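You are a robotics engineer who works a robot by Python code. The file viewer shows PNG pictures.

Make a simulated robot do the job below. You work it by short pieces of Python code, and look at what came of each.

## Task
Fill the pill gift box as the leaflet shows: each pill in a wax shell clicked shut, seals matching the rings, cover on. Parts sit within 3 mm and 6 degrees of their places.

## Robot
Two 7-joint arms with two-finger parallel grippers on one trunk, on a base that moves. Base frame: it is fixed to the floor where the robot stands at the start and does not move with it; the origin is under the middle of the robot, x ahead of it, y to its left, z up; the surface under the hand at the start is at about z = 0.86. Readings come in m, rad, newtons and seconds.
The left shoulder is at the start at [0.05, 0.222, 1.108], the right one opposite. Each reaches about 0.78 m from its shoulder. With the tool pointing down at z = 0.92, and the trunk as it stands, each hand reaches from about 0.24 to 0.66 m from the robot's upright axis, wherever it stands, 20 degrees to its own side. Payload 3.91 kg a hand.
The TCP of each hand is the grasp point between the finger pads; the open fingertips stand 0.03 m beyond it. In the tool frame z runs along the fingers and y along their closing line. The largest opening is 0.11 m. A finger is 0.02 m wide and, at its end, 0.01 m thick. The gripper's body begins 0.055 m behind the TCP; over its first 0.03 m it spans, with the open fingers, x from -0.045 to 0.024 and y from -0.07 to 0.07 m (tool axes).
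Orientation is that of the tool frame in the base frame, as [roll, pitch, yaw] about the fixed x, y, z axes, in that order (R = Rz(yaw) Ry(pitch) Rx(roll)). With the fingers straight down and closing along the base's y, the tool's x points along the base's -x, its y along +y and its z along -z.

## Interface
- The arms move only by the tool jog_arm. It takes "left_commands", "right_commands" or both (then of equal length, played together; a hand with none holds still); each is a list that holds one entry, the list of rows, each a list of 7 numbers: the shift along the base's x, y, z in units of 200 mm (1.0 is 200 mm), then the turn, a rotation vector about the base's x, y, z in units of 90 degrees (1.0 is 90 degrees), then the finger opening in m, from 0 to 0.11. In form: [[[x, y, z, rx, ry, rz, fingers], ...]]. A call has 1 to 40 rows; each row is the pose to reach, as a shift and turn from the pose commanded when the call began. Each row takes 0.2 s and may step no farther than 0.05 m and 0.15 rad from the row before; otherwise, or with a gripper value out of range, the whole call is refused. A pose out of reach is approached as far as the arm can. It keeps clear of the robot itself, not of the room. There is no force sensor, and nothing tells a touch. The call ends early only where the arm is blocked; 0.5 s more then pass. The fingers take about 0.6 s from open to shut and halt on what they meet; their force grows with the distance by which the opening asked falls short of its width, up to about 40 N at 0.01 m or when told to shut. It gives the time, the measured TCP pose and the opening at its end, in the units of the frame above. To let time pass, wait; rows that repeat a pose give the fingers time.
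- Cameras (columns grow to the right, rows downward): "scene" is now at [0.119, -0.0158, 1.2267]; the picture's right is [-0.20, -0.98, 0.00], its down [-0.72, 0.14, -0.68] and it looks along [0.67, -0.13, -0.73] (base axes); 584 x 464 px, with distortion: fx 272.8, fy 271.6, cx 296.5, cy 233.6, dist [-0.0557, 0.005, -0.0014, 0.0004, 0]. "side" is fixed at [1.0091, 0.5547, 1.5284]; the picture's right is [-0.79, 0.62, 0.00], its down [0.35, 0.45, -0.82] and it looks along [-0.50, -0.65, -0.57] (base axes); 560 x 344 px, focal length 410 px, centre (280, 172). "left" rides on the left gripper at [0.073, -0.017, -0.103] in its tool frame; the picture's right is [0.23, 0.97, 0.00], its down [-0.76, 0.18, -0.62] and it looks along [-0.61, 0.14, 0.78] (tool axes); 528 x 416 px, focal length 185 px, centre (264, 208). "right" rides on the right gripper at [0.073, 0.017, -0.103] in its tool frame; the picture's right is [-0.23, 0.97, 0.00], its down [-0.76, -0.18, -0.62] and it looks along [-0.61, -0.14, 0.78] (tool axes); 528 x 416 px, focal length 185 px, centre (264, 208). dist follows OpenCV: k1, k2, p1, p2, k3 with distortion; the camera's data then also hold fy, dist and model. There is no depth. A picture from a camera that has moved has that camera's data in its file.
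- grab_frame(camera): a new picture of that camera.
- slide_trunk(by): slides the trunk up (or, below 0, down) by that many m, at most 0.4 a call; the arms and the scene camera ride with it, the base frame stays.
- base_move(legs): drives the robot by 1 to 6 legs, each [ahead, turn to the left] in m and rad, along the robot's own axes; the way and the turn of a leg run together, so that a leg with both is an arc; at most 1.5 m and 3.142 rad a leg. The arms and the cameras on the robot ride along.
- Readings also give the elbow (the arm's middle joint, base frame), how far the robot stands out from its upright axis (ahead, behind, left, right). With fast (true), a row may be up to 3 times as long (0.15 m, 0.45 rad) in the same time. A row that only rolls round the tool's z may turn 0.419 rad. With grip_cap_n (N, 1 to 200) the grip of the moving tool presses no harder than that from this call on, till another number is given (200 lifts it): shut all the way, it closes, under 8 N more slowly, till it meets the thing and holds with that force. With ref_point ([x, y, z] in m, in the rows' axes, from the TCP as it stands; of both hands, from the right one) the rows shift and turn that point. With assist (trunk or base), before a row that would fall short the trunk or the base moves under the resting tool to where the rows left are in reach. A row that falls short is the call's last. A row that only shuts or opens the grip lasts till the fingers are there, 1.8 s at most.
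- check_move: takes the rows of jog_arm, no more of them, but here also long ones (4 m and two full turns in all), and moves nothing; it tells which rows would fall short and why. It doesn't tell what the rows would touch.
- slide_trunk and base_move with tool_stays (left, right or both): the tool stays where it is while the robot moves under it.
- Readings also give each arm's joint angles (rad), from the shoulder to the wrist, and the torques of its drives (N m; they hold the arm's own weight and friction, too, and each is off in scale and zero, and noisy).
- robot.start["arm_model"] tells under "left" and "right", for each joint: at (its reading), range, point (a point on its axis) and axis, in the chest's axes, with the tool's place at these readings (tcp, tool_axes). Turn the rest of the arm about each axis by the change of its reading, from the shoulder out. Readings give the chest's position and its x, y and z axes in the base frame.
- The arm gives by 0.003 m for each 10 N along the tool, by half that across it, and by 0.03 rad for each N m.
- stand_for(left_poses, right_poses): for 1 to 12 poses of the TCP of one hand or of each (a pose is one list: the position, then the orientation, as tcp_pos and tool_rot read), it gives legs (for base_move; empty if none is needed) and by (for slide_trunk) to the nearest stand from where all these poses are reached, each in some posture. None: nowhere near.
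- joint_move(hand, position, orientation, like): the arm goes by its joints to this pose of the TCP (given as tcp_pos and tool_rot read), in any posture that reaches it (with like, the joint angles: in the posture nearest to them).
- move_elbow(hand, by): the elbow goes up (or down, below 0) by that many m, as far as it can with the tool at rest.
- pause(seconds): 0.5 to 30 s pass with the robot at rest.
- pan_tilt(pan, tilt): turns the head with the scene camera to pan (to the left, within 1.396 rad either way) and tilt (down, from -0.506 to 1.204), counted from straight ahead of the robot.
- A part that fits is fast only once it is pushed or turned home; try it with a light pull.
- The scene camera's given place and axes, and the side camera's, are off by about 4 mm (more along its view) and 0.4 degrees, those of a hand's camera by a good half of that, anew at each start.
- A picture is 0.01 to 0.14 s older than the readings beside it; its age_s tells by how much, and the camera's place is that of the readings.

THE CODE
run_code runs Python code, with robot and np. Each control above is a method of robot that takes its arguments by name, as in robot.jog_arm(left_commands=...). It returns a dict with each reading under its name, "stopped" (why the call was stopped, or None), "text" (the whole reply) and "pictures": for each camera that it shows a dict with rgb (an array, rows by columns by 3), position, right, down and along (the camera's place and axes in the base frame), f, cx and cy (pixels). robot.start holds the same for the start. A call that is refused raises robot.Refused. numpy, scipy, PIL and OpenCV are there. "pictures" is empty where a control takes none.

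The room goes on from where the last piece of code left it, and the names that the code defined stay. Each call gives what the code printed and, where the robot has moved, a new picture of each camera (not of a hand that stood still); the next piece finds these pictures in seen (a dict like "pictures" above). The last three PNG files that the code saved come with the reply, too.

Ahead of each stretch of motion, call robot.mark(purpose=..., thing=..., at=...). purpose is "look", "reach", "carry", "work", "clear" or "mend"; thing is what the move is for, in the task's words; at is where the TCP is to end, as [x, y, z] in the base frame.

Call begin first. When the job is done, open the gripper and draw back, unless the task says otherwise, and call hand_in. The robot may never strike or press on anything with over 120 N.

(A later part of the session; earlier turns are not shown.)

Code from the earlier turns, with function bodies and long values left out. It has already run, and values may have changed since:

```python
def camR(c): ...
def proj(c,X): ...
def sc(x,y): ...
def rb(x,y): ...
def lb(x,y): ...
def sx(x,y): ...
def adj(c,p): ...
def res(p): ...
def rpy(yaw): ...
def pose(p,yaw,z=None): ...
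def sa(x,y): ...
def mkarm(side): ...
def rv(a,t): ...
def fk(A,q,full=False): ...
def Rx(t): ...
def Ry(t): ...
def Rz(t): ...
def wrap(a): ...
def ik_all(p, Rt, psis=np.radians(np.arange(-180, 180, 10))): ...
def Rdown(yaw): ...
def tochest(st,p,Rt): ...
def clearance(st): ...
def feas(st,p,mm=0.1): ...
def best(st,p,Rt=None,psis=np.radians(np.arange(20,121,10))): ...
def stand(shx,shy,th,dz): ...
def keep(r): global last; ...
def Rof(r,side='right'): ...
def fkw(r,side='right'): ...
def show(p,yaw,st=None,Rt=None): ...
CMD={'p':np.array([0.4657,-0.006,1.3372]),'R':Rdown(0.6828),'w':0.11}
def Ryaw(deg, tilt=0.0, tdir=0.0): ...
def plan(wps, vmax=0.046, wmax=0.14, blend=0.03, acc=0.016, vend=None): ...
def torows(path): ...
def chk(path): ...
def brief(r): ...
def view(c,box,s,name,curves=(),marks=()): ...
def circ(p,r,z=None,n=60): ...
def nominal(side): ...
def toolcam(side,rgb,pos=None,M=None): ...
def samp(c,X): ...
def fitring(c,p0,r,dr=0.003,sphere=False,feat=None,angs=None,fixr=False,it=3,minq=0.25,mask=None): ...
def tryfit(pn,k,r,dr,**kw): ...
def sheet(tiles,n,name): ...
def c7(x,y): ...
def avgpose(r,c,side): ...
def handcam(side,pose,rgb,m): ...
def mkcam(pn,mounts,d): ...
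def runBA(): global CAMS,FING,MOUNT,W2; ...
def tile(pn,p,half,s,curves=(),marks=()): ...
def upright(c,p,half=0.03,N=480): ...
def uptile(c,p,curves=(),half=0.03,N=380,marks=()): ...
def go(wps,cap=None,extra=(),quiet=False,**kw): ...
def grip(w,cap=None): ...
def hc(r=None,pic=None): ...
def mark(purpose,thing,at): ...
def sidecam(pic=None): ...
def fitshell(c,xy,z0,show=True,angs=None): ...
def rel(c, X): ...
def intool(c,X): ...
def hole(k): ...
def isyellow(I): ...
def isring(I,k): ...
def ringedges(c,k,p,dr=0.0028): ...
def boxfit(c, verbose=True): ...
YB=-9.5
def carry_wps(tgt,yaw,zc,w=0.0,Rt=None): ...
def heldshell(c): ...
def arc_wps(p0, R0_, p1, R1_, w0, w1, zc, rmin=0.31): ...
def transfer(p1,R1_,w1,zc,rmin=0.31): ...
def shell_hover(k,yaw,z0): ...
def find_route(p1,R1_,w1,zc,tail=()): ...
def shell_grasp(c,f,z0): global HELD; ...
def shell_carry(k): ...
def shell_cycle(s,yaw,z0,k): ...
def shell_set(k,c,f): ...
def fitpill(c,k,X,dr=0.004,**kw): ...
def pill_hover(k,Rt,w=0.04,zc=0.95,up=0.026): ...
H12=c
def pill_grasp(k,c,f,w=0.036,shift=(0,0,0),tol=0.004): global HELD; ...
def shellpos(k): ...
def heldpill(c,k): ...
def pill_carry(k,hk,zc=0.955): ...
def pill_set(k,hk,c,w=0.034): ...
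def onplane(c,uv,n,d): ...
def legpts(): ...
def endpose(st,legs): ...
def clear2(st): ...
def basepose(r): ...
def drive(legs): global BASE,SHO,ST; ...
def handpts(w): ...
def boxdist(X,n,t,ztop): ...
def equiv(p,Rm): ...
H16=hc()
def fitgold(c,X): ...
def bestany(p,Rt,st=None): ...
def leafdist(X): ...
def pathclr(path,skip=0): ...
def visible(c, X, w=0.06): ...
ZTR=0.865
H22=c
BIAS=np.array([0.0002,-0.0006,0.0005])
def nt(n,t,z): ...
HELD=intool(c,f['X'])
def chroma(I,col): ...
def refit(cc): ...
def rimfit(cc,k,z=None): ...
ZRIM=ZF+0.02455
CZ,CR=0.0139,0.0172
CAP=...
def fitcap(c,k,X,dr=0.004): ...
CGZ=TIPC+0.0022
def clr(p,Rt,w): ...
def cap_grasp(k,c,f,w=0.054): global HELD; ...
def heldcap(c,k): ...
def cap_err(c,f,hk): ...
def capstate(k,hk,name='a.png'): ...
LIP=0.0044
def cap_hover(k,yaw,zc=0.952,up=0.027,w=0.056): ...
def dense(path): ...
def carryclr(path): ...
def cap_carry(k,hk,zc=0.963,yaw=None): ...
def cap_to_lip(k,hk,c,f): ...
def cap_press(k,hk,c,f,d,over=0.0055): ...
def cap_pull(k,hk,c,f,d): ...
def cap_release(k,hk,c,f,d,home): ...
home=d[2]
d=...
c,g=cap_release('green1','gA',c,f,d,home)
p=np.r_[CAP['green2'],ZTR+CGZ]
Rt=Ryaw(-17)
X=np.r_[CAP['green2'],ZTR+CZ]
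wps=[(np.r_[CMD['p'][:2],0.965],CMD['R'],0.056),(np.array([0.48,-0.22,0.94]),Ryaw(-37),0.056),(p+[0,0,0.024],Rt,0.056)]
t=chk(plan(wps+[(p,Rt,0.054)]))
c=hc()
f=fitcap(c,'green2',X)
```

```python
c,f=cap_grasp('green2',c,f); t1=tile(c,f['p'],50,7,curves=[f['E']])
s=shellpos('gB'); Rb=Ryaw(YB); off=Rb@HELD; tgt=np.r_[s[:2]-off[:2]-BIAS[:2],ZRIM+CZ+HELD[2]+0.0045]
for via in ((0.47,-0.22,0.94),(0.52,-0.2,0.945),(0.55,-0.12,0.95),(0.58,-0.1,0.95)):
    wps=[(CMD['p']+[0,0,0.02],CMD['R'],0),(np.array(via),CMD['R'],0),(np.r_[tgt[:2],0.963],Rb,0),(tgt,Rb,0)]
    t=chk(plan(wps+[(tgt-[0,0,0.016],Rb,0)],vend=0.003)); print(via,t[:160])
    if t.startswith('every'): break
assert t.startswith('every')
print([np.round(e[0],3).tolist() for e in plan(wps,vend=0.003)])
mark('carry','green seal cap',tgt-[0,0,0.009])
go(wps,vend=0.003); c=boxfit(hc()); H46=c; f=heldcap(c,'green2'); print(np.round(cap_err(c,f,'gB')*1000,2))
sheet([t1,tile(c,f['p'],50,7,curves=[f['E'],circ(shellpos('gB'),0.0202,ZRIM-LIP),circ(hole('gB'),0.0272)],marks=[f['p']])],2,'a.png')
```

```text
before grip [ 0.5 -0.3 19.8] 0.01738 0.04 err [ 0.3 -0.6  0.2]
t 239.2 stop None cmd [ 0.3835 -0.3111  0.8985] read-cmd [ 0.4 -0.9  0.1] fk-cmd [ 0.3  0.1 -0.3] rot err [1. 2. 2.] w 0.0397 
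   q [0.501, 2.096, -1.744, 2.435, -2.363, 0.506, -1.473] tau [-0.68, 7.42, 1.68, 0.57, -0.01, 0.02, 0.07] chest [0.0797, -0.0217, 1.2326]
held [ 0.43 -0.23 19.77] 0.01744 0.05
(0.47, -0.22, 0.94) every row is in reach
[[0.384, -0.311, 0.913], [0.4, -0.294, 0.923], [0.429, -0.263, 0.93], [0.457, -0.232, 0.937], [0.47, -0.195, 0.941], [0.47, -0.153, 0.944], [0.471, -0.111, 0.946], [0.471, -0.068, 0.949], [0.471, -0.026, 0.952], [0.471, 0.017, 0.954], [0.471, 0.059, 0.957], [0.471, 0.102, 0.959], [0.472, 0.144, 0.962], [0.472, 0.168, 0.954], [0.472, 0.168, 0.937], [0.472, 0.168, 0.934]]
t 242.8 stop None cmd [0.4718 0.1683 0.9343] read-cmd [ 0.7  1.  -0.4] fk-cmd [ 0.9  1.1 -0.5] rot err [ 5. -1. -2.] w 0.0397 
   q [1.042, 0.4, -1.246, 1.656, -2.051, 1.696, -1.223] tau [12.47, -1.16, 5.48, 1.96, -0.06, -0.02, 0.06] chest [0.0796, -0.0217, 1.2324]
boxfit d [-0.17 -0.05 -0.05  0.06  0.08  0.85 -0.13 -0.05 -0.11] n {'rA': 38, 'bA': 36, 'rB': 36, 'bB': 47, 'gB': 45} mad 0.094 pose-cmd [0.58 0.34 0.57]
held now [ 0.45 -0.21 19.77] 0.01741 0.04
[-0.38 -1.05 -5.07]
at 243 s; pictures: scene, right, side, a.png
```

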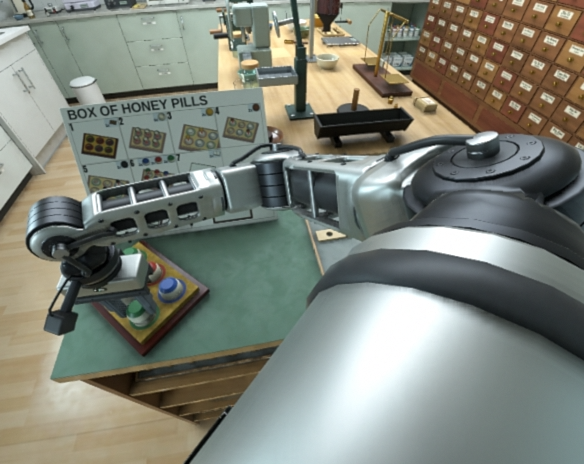

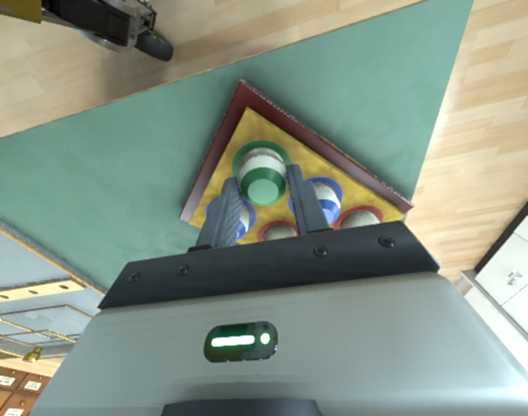

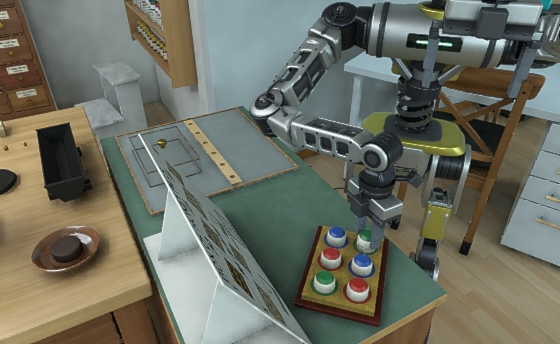

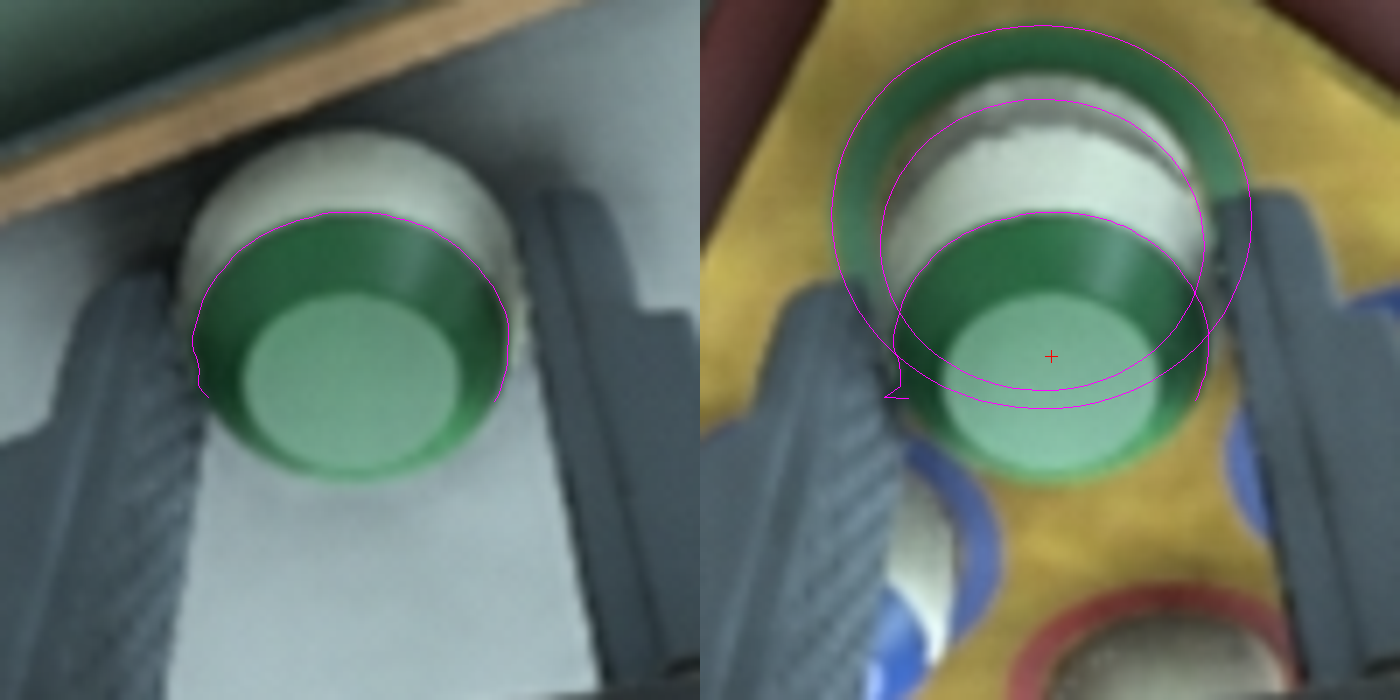

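```python
d=cap_err(c,f,'gB')*[0.8,0.8,1]
c,f,d=cap_press('green2','gB',c,f,d,over=0.0058); home=d[2]
if d[2]>0.0033: c,f,d=cap_pull('green2','gB',c,f,d)
else: capstate('green2','gB')
```

```text
t 244.0 stop None cmd [0.4716 0.1677 0.919 ] read-cmd [-0.4 -0.5  6.8] fk-cmd [-0.3 -0.   7.3] rot err [ 4. -6. -2.] w 0.0397 
   q [1.028, 0.401, -1.257, 1.649, -2.066, 1.676, -1.229] tau [7.89, -1.56, 2.0, 0.41, 0.04, -0.63, 0.09] chest [0.0785, -0.0229, 1.2338]
boxfit d [ 0.44 -0.18 -0.12  0.85 -0.1  -1.17  0.06  0.04 -0.05] n {'rA': 30, 'bA': 35, 'rB': 28, 'bB': 39, 'gB': 50} mad 0.104 pose-cmd [ 0.14 -0.77  6.42]
held now [ 0.49 -0.19 19.77] 0.01739 0.05
cap-hole xy [-1.11 -0.09] depth on lip mm 4.35 give mm 6.42
boxfit d [-0.45 -1.05 -0.44  0.02  0.32 -0.32 -0.04  0.01 -0.12] n {'rA': 32, 'bA': 27, 'rB': 29, 'bB': 40, 'gB': 48} mad 0.089 pose-cmd [-1.24 -0.43 -0.36]
held now [ 0.42 -0.21 19.77] 0.01742 0.05
cap-hole xy [-2.53  0.23] depth on lip mm 0.7 give mm -0.36
at 245 s; pictures: scene, right, side, a.png
```

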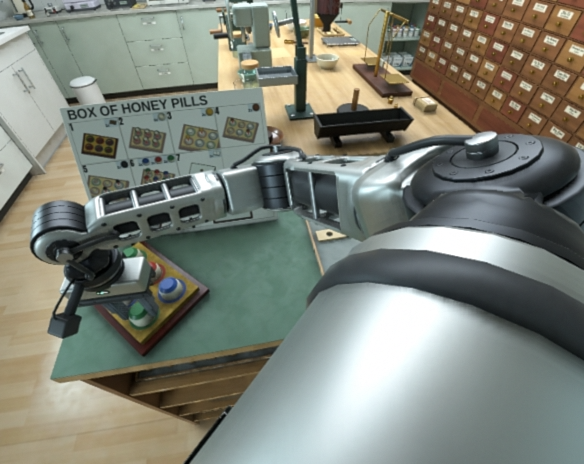

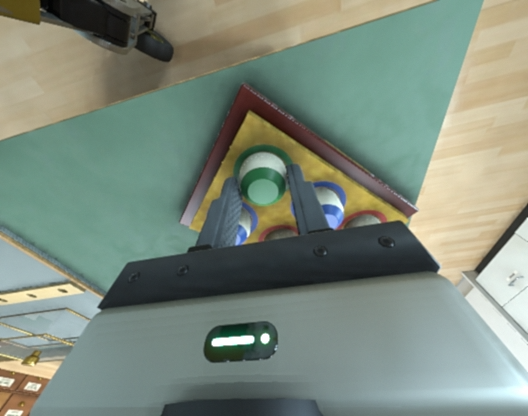

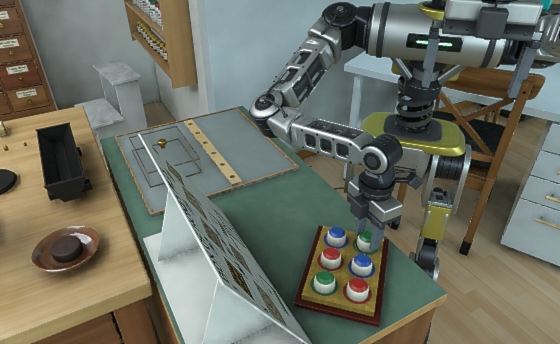

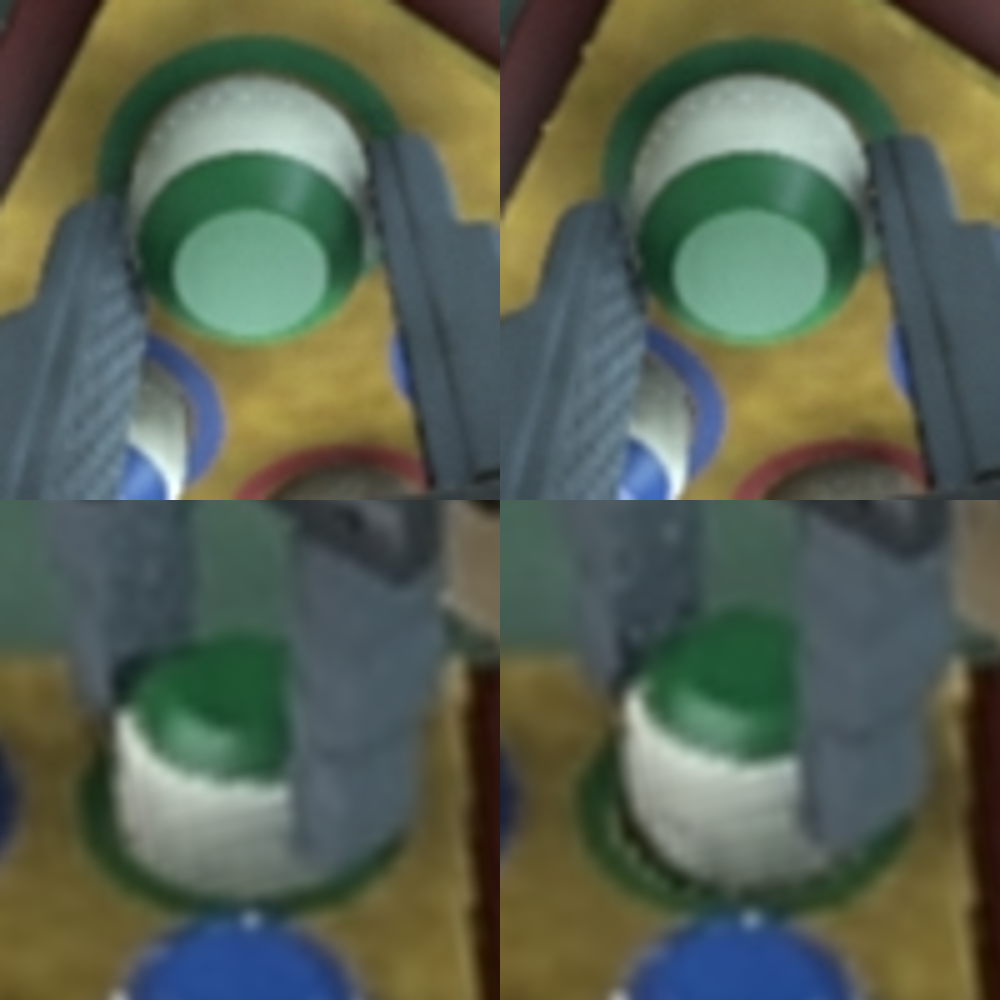

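```python
c,g=cap_release('green2','gB',c,f,d,home)
sheet([tile(c,g['p'],50,7),uptile(sidecam(),shellpos('gB'),half=0.04,N=700)],2,'a.png')
print(CMD)
```

```text
boxfit d [-0.58 -0.29 -0.28  0.44 -0.01 -0.27 -0.02  0.04 -0.07] n {'rA': 30, 'bA': 35, 'rB': 29, 'bB': 40, 'gB': 50} mad 0.098 pose-cmd [-0.8  -0.69  1.36]
held now [ 0.43 -0.21 19.77] 0.01742 0.05
cap-hole xy [-0.56 -0.18] depth on lip mm 3.89 give mm 1.36
t 246.3 stop None cmd [0.4731 0.1675 0.9246] read-cmd [-0.2 -0.8  1.6] fk-cmd [-0.6 -0.   0.7] rot err [-2.  3. -1.] w 0.0544 
   q [1.033, 0.4, -1.258, 1.642, -2.054, 1.682, -1.234] tau [12.91, -1.39, 5.42, 1.88, -0.02, 0.04, 0.03] chest [0.0795, -0.0221, 1.2324]
released gB [ 0.28 -0.53] 0.01744 0.04
{'p': array([0.4731, 0.1675, 0.9246]), 'R': array([[-0.9863,  0.165 ,  0.    ],
       [ 0.165 ,  0.9863,  0.    ],
       [ 0.    ,  0.    , -1.    ]]), 'w': 0.054}
at 246 s; pictures: scene, right, side, a.png
```

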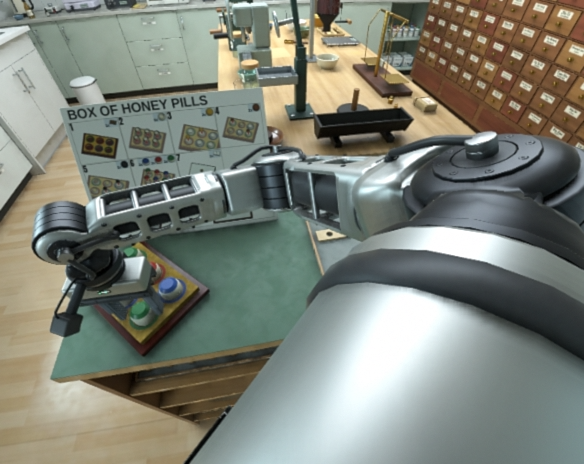

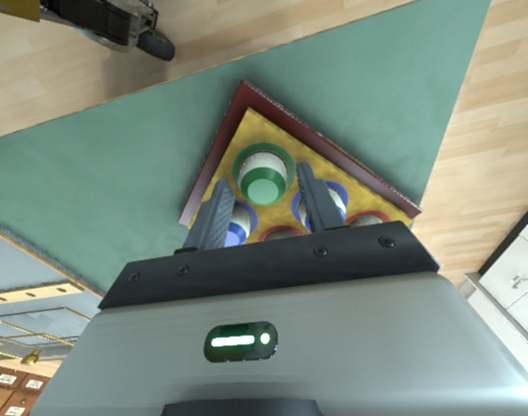

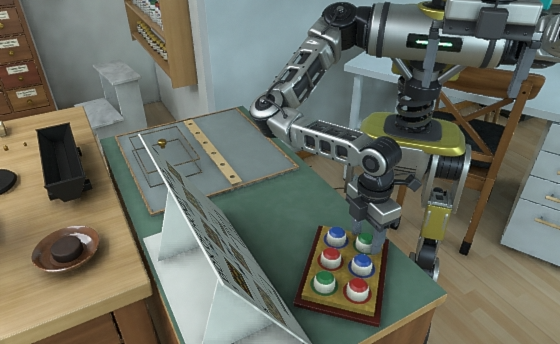

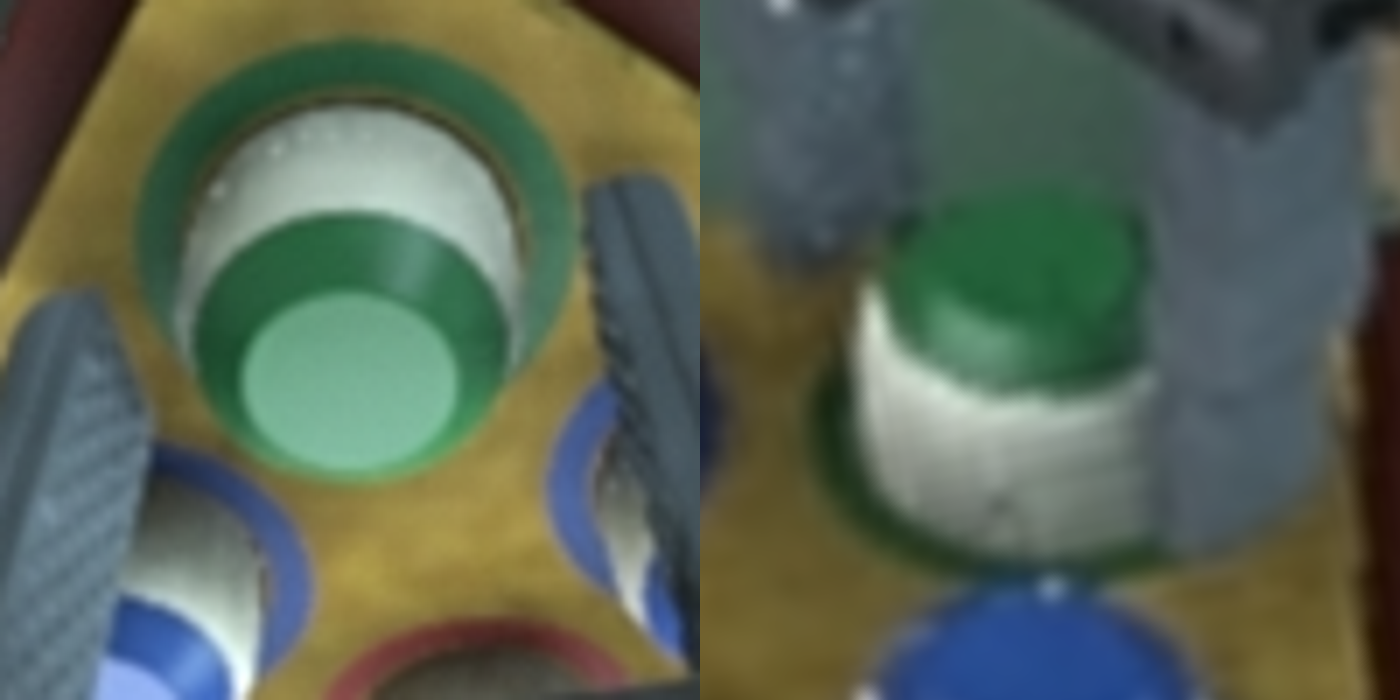

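```python
print(list(CAMS.keys()))
KN=np.array([0.659,-0.4295,0.925])
L=[]
for k,cc in CAMS.items():
    try:
        uv=proj(cc,KN)[0]; Y=(KN-np.array(cc['position']))@camR(cc).T
        H,W=cc['rgb'].shape[:2]
        if Y[2]>0 and 0<uv[0]<W and 0<uv[1]<H: L.append((np.linalg.norm(Y)/cc['f']*1000,k,np.round(uv),np.round(cc['position'],3)))
    except Exception as e: print(k,e)
for l in sorted(L,key=lambda x:x[0]): print(l)
print({k:np.round(v,4) for k,v in W2.items()})
```

```text
['S0', 'S1', 'D0', 'L0', 'L1', 'R0', 'R1', 'R2', 'H1', 'H2', 'H3', 'H9', 'H12', 'H15', 'H16']
(np.float64(1.1062219982912396), 'H12', array([336., 268.]), array([ 0.514, -0.332,  1.031]))
(np.float64(1.634712452183327), 'H16', array([402., 221.]), array([ 0.651, -0.187,  1.104]))
(np.float64(1.9903086287453529), 'H15', array([456., 233.]), array([ 0.583, -0.117,  1.103]))
(np.float64(2.6025624510040344), 'H3', array([ 86., 362.]), array([ 0.418, -0.021,  1.003]))
(np.float64(2.6401287022549105), 'H2', array([ 98., 344.]), array([ 0.415, -0.02 ,  1.028]))
(np.float64(2.648071988167119), 'H1', array([122., 369.]), array([ 0.368, -0.044,  1.001]))
(np.float64(2.722012495354782), 'R2', array([141., 324.]), array([ 0.37 , -0.043,  1.066]))
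(np.float64(2.746712962506761), 'S0', array([421., 131.]), array([ 0.115, -0.015,  1.231]))
(np.float64(2.9195546404729544), 'D0', array([162., 143.]), array([1.005, 0.549, 1.523]))
(np.float64(3.02575390810244), 'S1', array([395., 158.]), array([0.104, 0.006, 1.354]))
(np.float64(3.0427763611123053), 'R0', array([244., 232.]), array([ 0.283, -0.28 ,  1.314]))
(np.float64(3.465118193837993), 'L0', array([ 20., 164.]), array([0.38 , 0.024, 1.279]))
(np.float64(3.7789854866189545), 'R1', array([70., 96.]), array([ 0.396, -0.039,  1.44 ]))
{'bA': array([0.5096, 0.1149, 0.8845]), 'bB': array([0.5246, 0.2041, 0.8845]), 'black1': array([ 0.5467, -0.1164,  0.8704]), 'black2': array([ 0.3616, -0.1801,  0.8705]), 'brown1': array([ 0.4332, -0.1394,  0.8705]), 'brown2': array([ 0.5087, -0.2236,  0.8769]), 'cvBBL': array([ 0.7439, -0.3385,  0.8662]), 'cvBBR': array([ 0.7124, -0.5427,  0.8659]), 'cvBFL': array([ 0.6043, -0.3165,  0.8665]), 'cvBFR': array([ 0.5726, -0.5194,  0.8662]), 'cvTBL': array([ 0.7454, -0.3387,  0.9103]), 'cvTBR': array([ 0.7121, -0.543 ,  0.9111]), 'cvTFL': array([ 0.6031, -0.315 ,  0.9128]), 'cvTFR': array([ 0.5727, -0.5192,  0.9119]), 'gA': array([0.6136, 0.1889, 0.8844]), 'gB': array([0.4726, 0.167 , 0.8845]), 'h0': array([ 0.5512, -0.2407,  0.8699]), 'h1': array([ 0.5412, -0.308 ,  0.8701]), 'h2': array([ 0.5307, -0.3752,  0.8701]), 'h3': array([ 0.5204, -0.4419,  0.8703]), 'h4': array([ 0.5096, -0.5092,  0.8703]), 'h5': array([ 0.4999, -0.5768,  0.8699]), 'rA': array([0.5617, 0.1519, 0.8845]), 'rB': array([0.5767, 0.2411, 0.8845]), 'sh1': array([ 0.4379, -0.0737,  0.882 ]), 'sh2': array([ 0.3669, -0.3715,  0.8884]), 'sh3': array([ 0.4705, -0.5102,  0.8874]), 'sh4': array([ 0.3778, -0.4891,  0.8872]), 'sh5': array([ 0.3666, -0.5554,  0.8878]), 'sh6': array([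 0.3118, -0.4661,  0.8817]), 'y1': array([0.5015, 0.0645, 0.8838]), 'y2': array([0.4215, 0.1749, 0.8841]), 'y3': array([0.5843, 0.2909, 0.8833]), 'y4': array([0.6654, 0.1806, 0.8837]), 'blue1': array([ 0.5533, -0.5541,  0.8819]), 'blue2': array([ 0.434 , -0.5654,  0.8813]), 'gold1': array([ 0.5513, -0.3964,  0.8802]), 'gold2': array([ 0.7533, -0.5543,  0.8759]), 'green1': array([ 0.4532, -0.4313,  0.8819]), 'green2': array([ 0.3838, -0.3111,  0.8807]), 'knob': array([ 0.6589, -0.4293,  0.9311]), 'red1': array([ 0.618 , -0.2704,  0.8809]), 'red2': array([ 0.4782, -0.2342,  0.8816])}
at 246 s; pictures: none, as the robot has not moved
```

```python
HS={n:v for n,v in globals().items() if isinstance(v,dict) and 'rgb' in v and n.startswith('H')}
print(list(HS))
allc=dict(CAMS); allc.update(HS)
L=[]
for k,cc in allc.items():
    uv=proj(cc,KN)[0]; Y=(KN-np.array(cc['position']))@camR(cc).T
    H,W=cc['rgb'].shape[:2]
    if Y[2]>0 and 0<uv[0]<W and 0<uv[1]<H: L.append((round(np.linalg.norm(Y)/cc['f']*1000,2),k,np.round(uv),np.round(cc['position'],3)))
L=sorted(L,key=lambda x:x[0])
for l in L: print(l)
sheet([uptile(allc[l[1]],KN,half=0.03,N=400,marks=[KN]) for l in L[:8]],4,'a.png')
view(allc[L[0][1]],(0,0,528,416),2.5,'b.png')
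view(allc[L[1][1]],(0,0,528,416),2.5,'c.png')
```

```text
['H1', 'H2', 'H3', 'H4', 'H5', 'H6', 'H7', 'H8', 'H9', 'H10', 'H11', 'H12', 'H13', 'H14', 'H15', 'H16', 'H17', 'H18', 'H19', 'H20', 'H21', 'H22', 'H23', 'H24', 'H25', 'H26', 'H27', 'H28', 'H29', 'H30', 'H31', 'H32', 'H33', 'H34', 'HG', 'H35', 'Hhome', 'Hpull', 'H36', 'H37', 'H38', 'H39', 'H40', 'H41', 'H42', 'H43', 'H44', 'H45', 'H46']
(np.float64(1.08), 'H18', array([155., 389.]), array([ 0.764, -0.571,  1.018]))
(np.float64(1.08), 'H19', array([157., 387.]), array([ 0.764, -0.57 ,  1.02 ]))
(np.float64(1.1), 'H12', array([336., 268.]), array([ 0.515, -0.332,  1.031]))
(np.float64(1.19), 'H17', array([175., 350.]), array([ 0.766, -0.575,  1.049]))
(np.float64(1.37), 'H39', array([348., 293.]), array([ 0.65 , -0.2  ,  1.029]))
(np.float64(1.63), 'H16', array([402., 221.]), array([ 0.651, -0.187,  1.104]))
(np.float64(1.74), 'H22', array([ 81., 294.]), array([ 0.431, -0.23 ,  1.031]))
(np.float64(1.75), 'H41', array([489., 286.]), array([ 0.508, -0.162,  1.028]))
(np.float64(1.99), 'H15', array([456., 232.]), array([ 0.582, -0.119,  1.103]))
(np.float64(2.11), 'H45', array([285., 345.]), array([ 0.316, -0.274,  1.024]))
(np.float64(2.18), 'H28', array([ 94., 328.]), array([ 0.476, -0.086,  1.025]))
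(np.float64(2.34), 'H25', array([141., 383.]), array([ 0.384, -0.114,  1.035]))
(np.float64(2.6), 'H3', array([ 86., 361.]), array([ 0.419, -0.021,  1.003]))
(np.float64(2.6), 'H4', array([ 85., 361.]), array([ 0.419, -0.021,  1.003]))
(np.float64(2.63), 'H2', array([ 97., 343.]), array([ 0.418, -0.02 ,  1.028]))
(np.float64(2.64), 'H1', array([121., 368.]), array([ 0.369, -0.045,  1.002]))
(np.float64(2.72), 'R2', array([141., 324.]), array([ 0.37 , -0.043,  1.066]))
(np.float64(2.75), 'S0', array([421., 131.]), array([ 0.115, -0.015,  1.231]))
(np.float64(2.92), 'D0', array([162., 143.]), array([1.005, 0.549, 1.523]))
(np.float64(3.03), 'S1', array([395., 158.]), array([0.104, 0.006, 1.354]))
(np.float64(3.04), 'R0', array([244., 232.]), array([ 0.283, -0.28 ,  1.314]))
(np.float64(3.38), 'H33', array([ 26., 351.]), array([0.437, 0.144, 1.03 ]))
(np.float64(3.4), 'H32', array([ 32., 345.]), array([0.436, 0.146, 1.039]))
(np.float64(3.45), 'H38', array([417., 359.]), array([0.541, 0.186, 1.038]))
(np.float64(3.47), 'L0', array([ 20., 164.]), array([0.38 , 0.024, 1.279]))
(np.float64(3.61), 'H42', array([393., 365.]), array([0.592, 0.224, 1.036]))
(np.float64(3.66), 'H21', array([212., 377.]), array([0.534, 0.226, 1.03 ]))
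(np.float64(3.67), 'H20', array([215., 372.]), array([0.533, 0.226, 1.04 ]))
(np.float64(3.72), 'H26', array([ 35., 352.]), array([0.4  , 0.197, 1.04 ]))
(np.float64(3.72), 'H27', array([ 30., 358.]), array([0.4  , 0.197, 1.031]))
(np.float64(3.73), 'H46', array([ 34., 355.]), array([0.401, 0.198, 1.037]))
(np.float64(3.78), 'R1', array([70., 96.]), array([ 0.396, -0.039,  1.44 ]))
(np.float64(3.79), 'H44', array([371., 370.]), array([0.643, 0.262, 1.037]))
(np.float64(4.07), 'H40', array([387., 375.]), array([0.607, 0.311, 1.037]))
at 246 s; pictures: a.png, b.png, c.png
```

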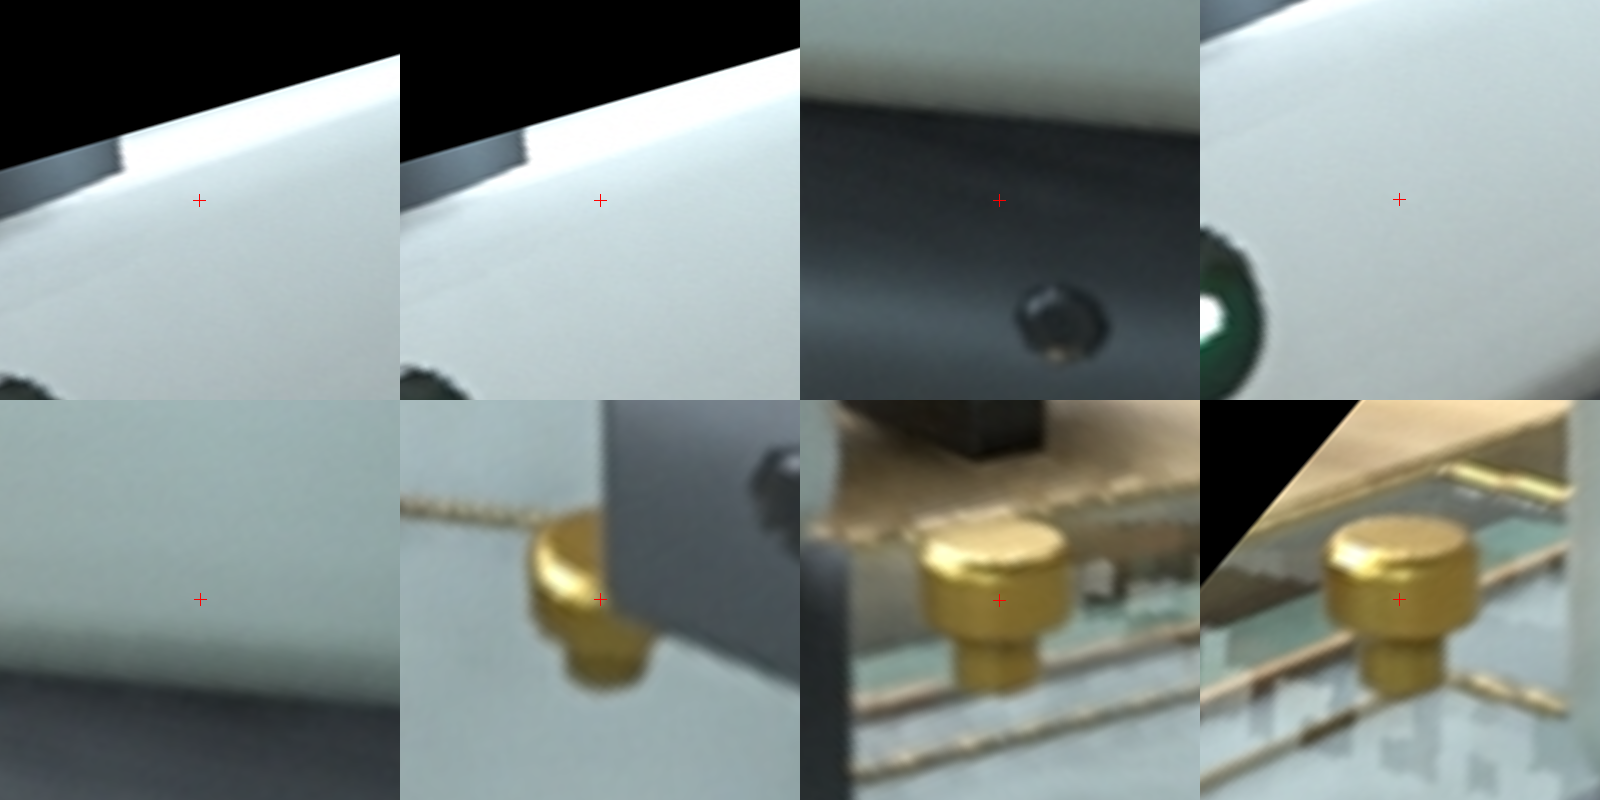

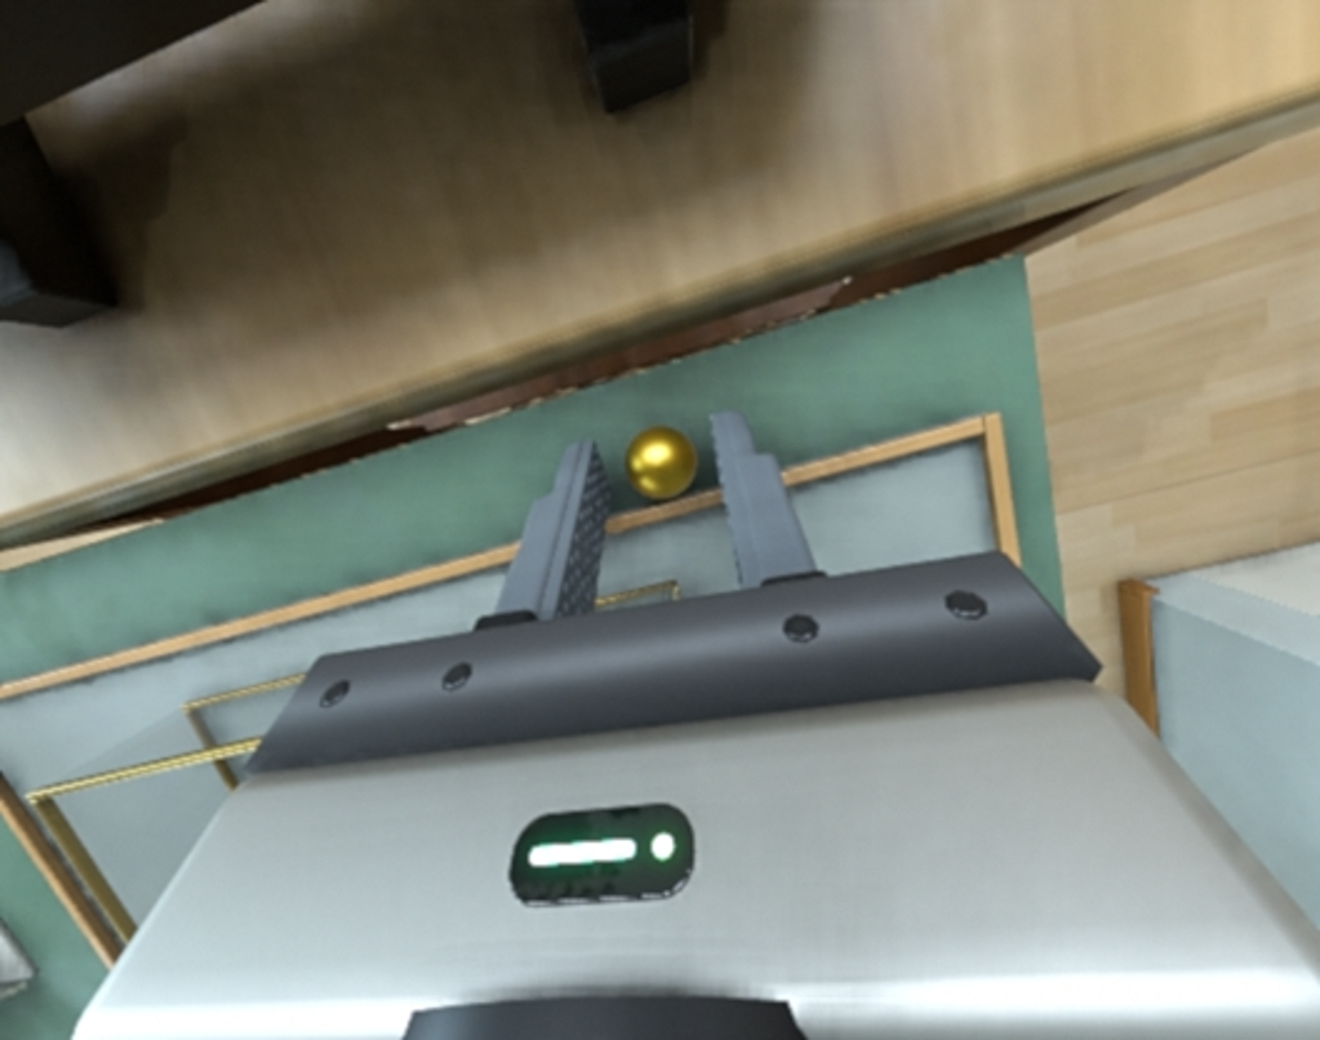

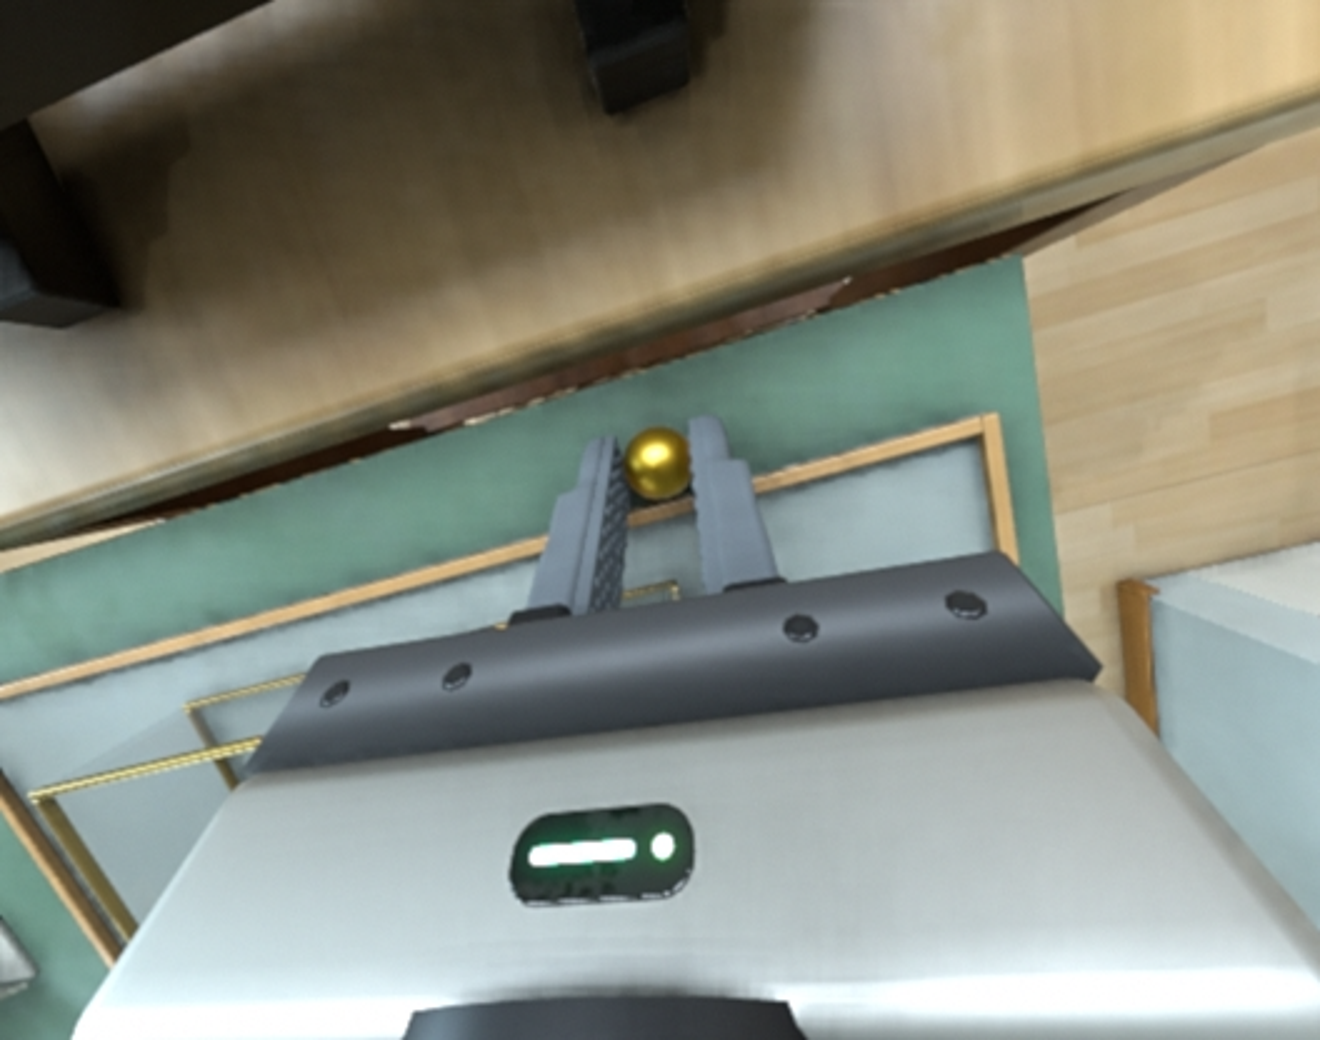

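```python
def covermodel(cx,cy,ang,a,b,zb,zt):
    u=np.array([np.cos(np.radians(ang)),np.sin(np.radians(ang))]); v=np.array([-u[1],u[0]])
    C=[np.array([cx,cy])+i*a*u+j*b*v for i,j in ((1,1),(1,-1),(-1,-1),(-1,1),(1,1))]
    return [np.array([[*p,z] for p in C]) for z in (zb,zt)]
cvm=covermodel(0.6584,-0.4293,81.2,0.103,0.071,0.866,0.9115)
view(H22,(0,200,200,416),5,'a.png',curves=[])
view(H12,(150,100,528,416),3.5,'b.png',curves=[])
view(H16,(290,110,528,330),5,'c.png',curves=[])
```

```text
at 246 s; pictures: a.png, b.png, c.png
```

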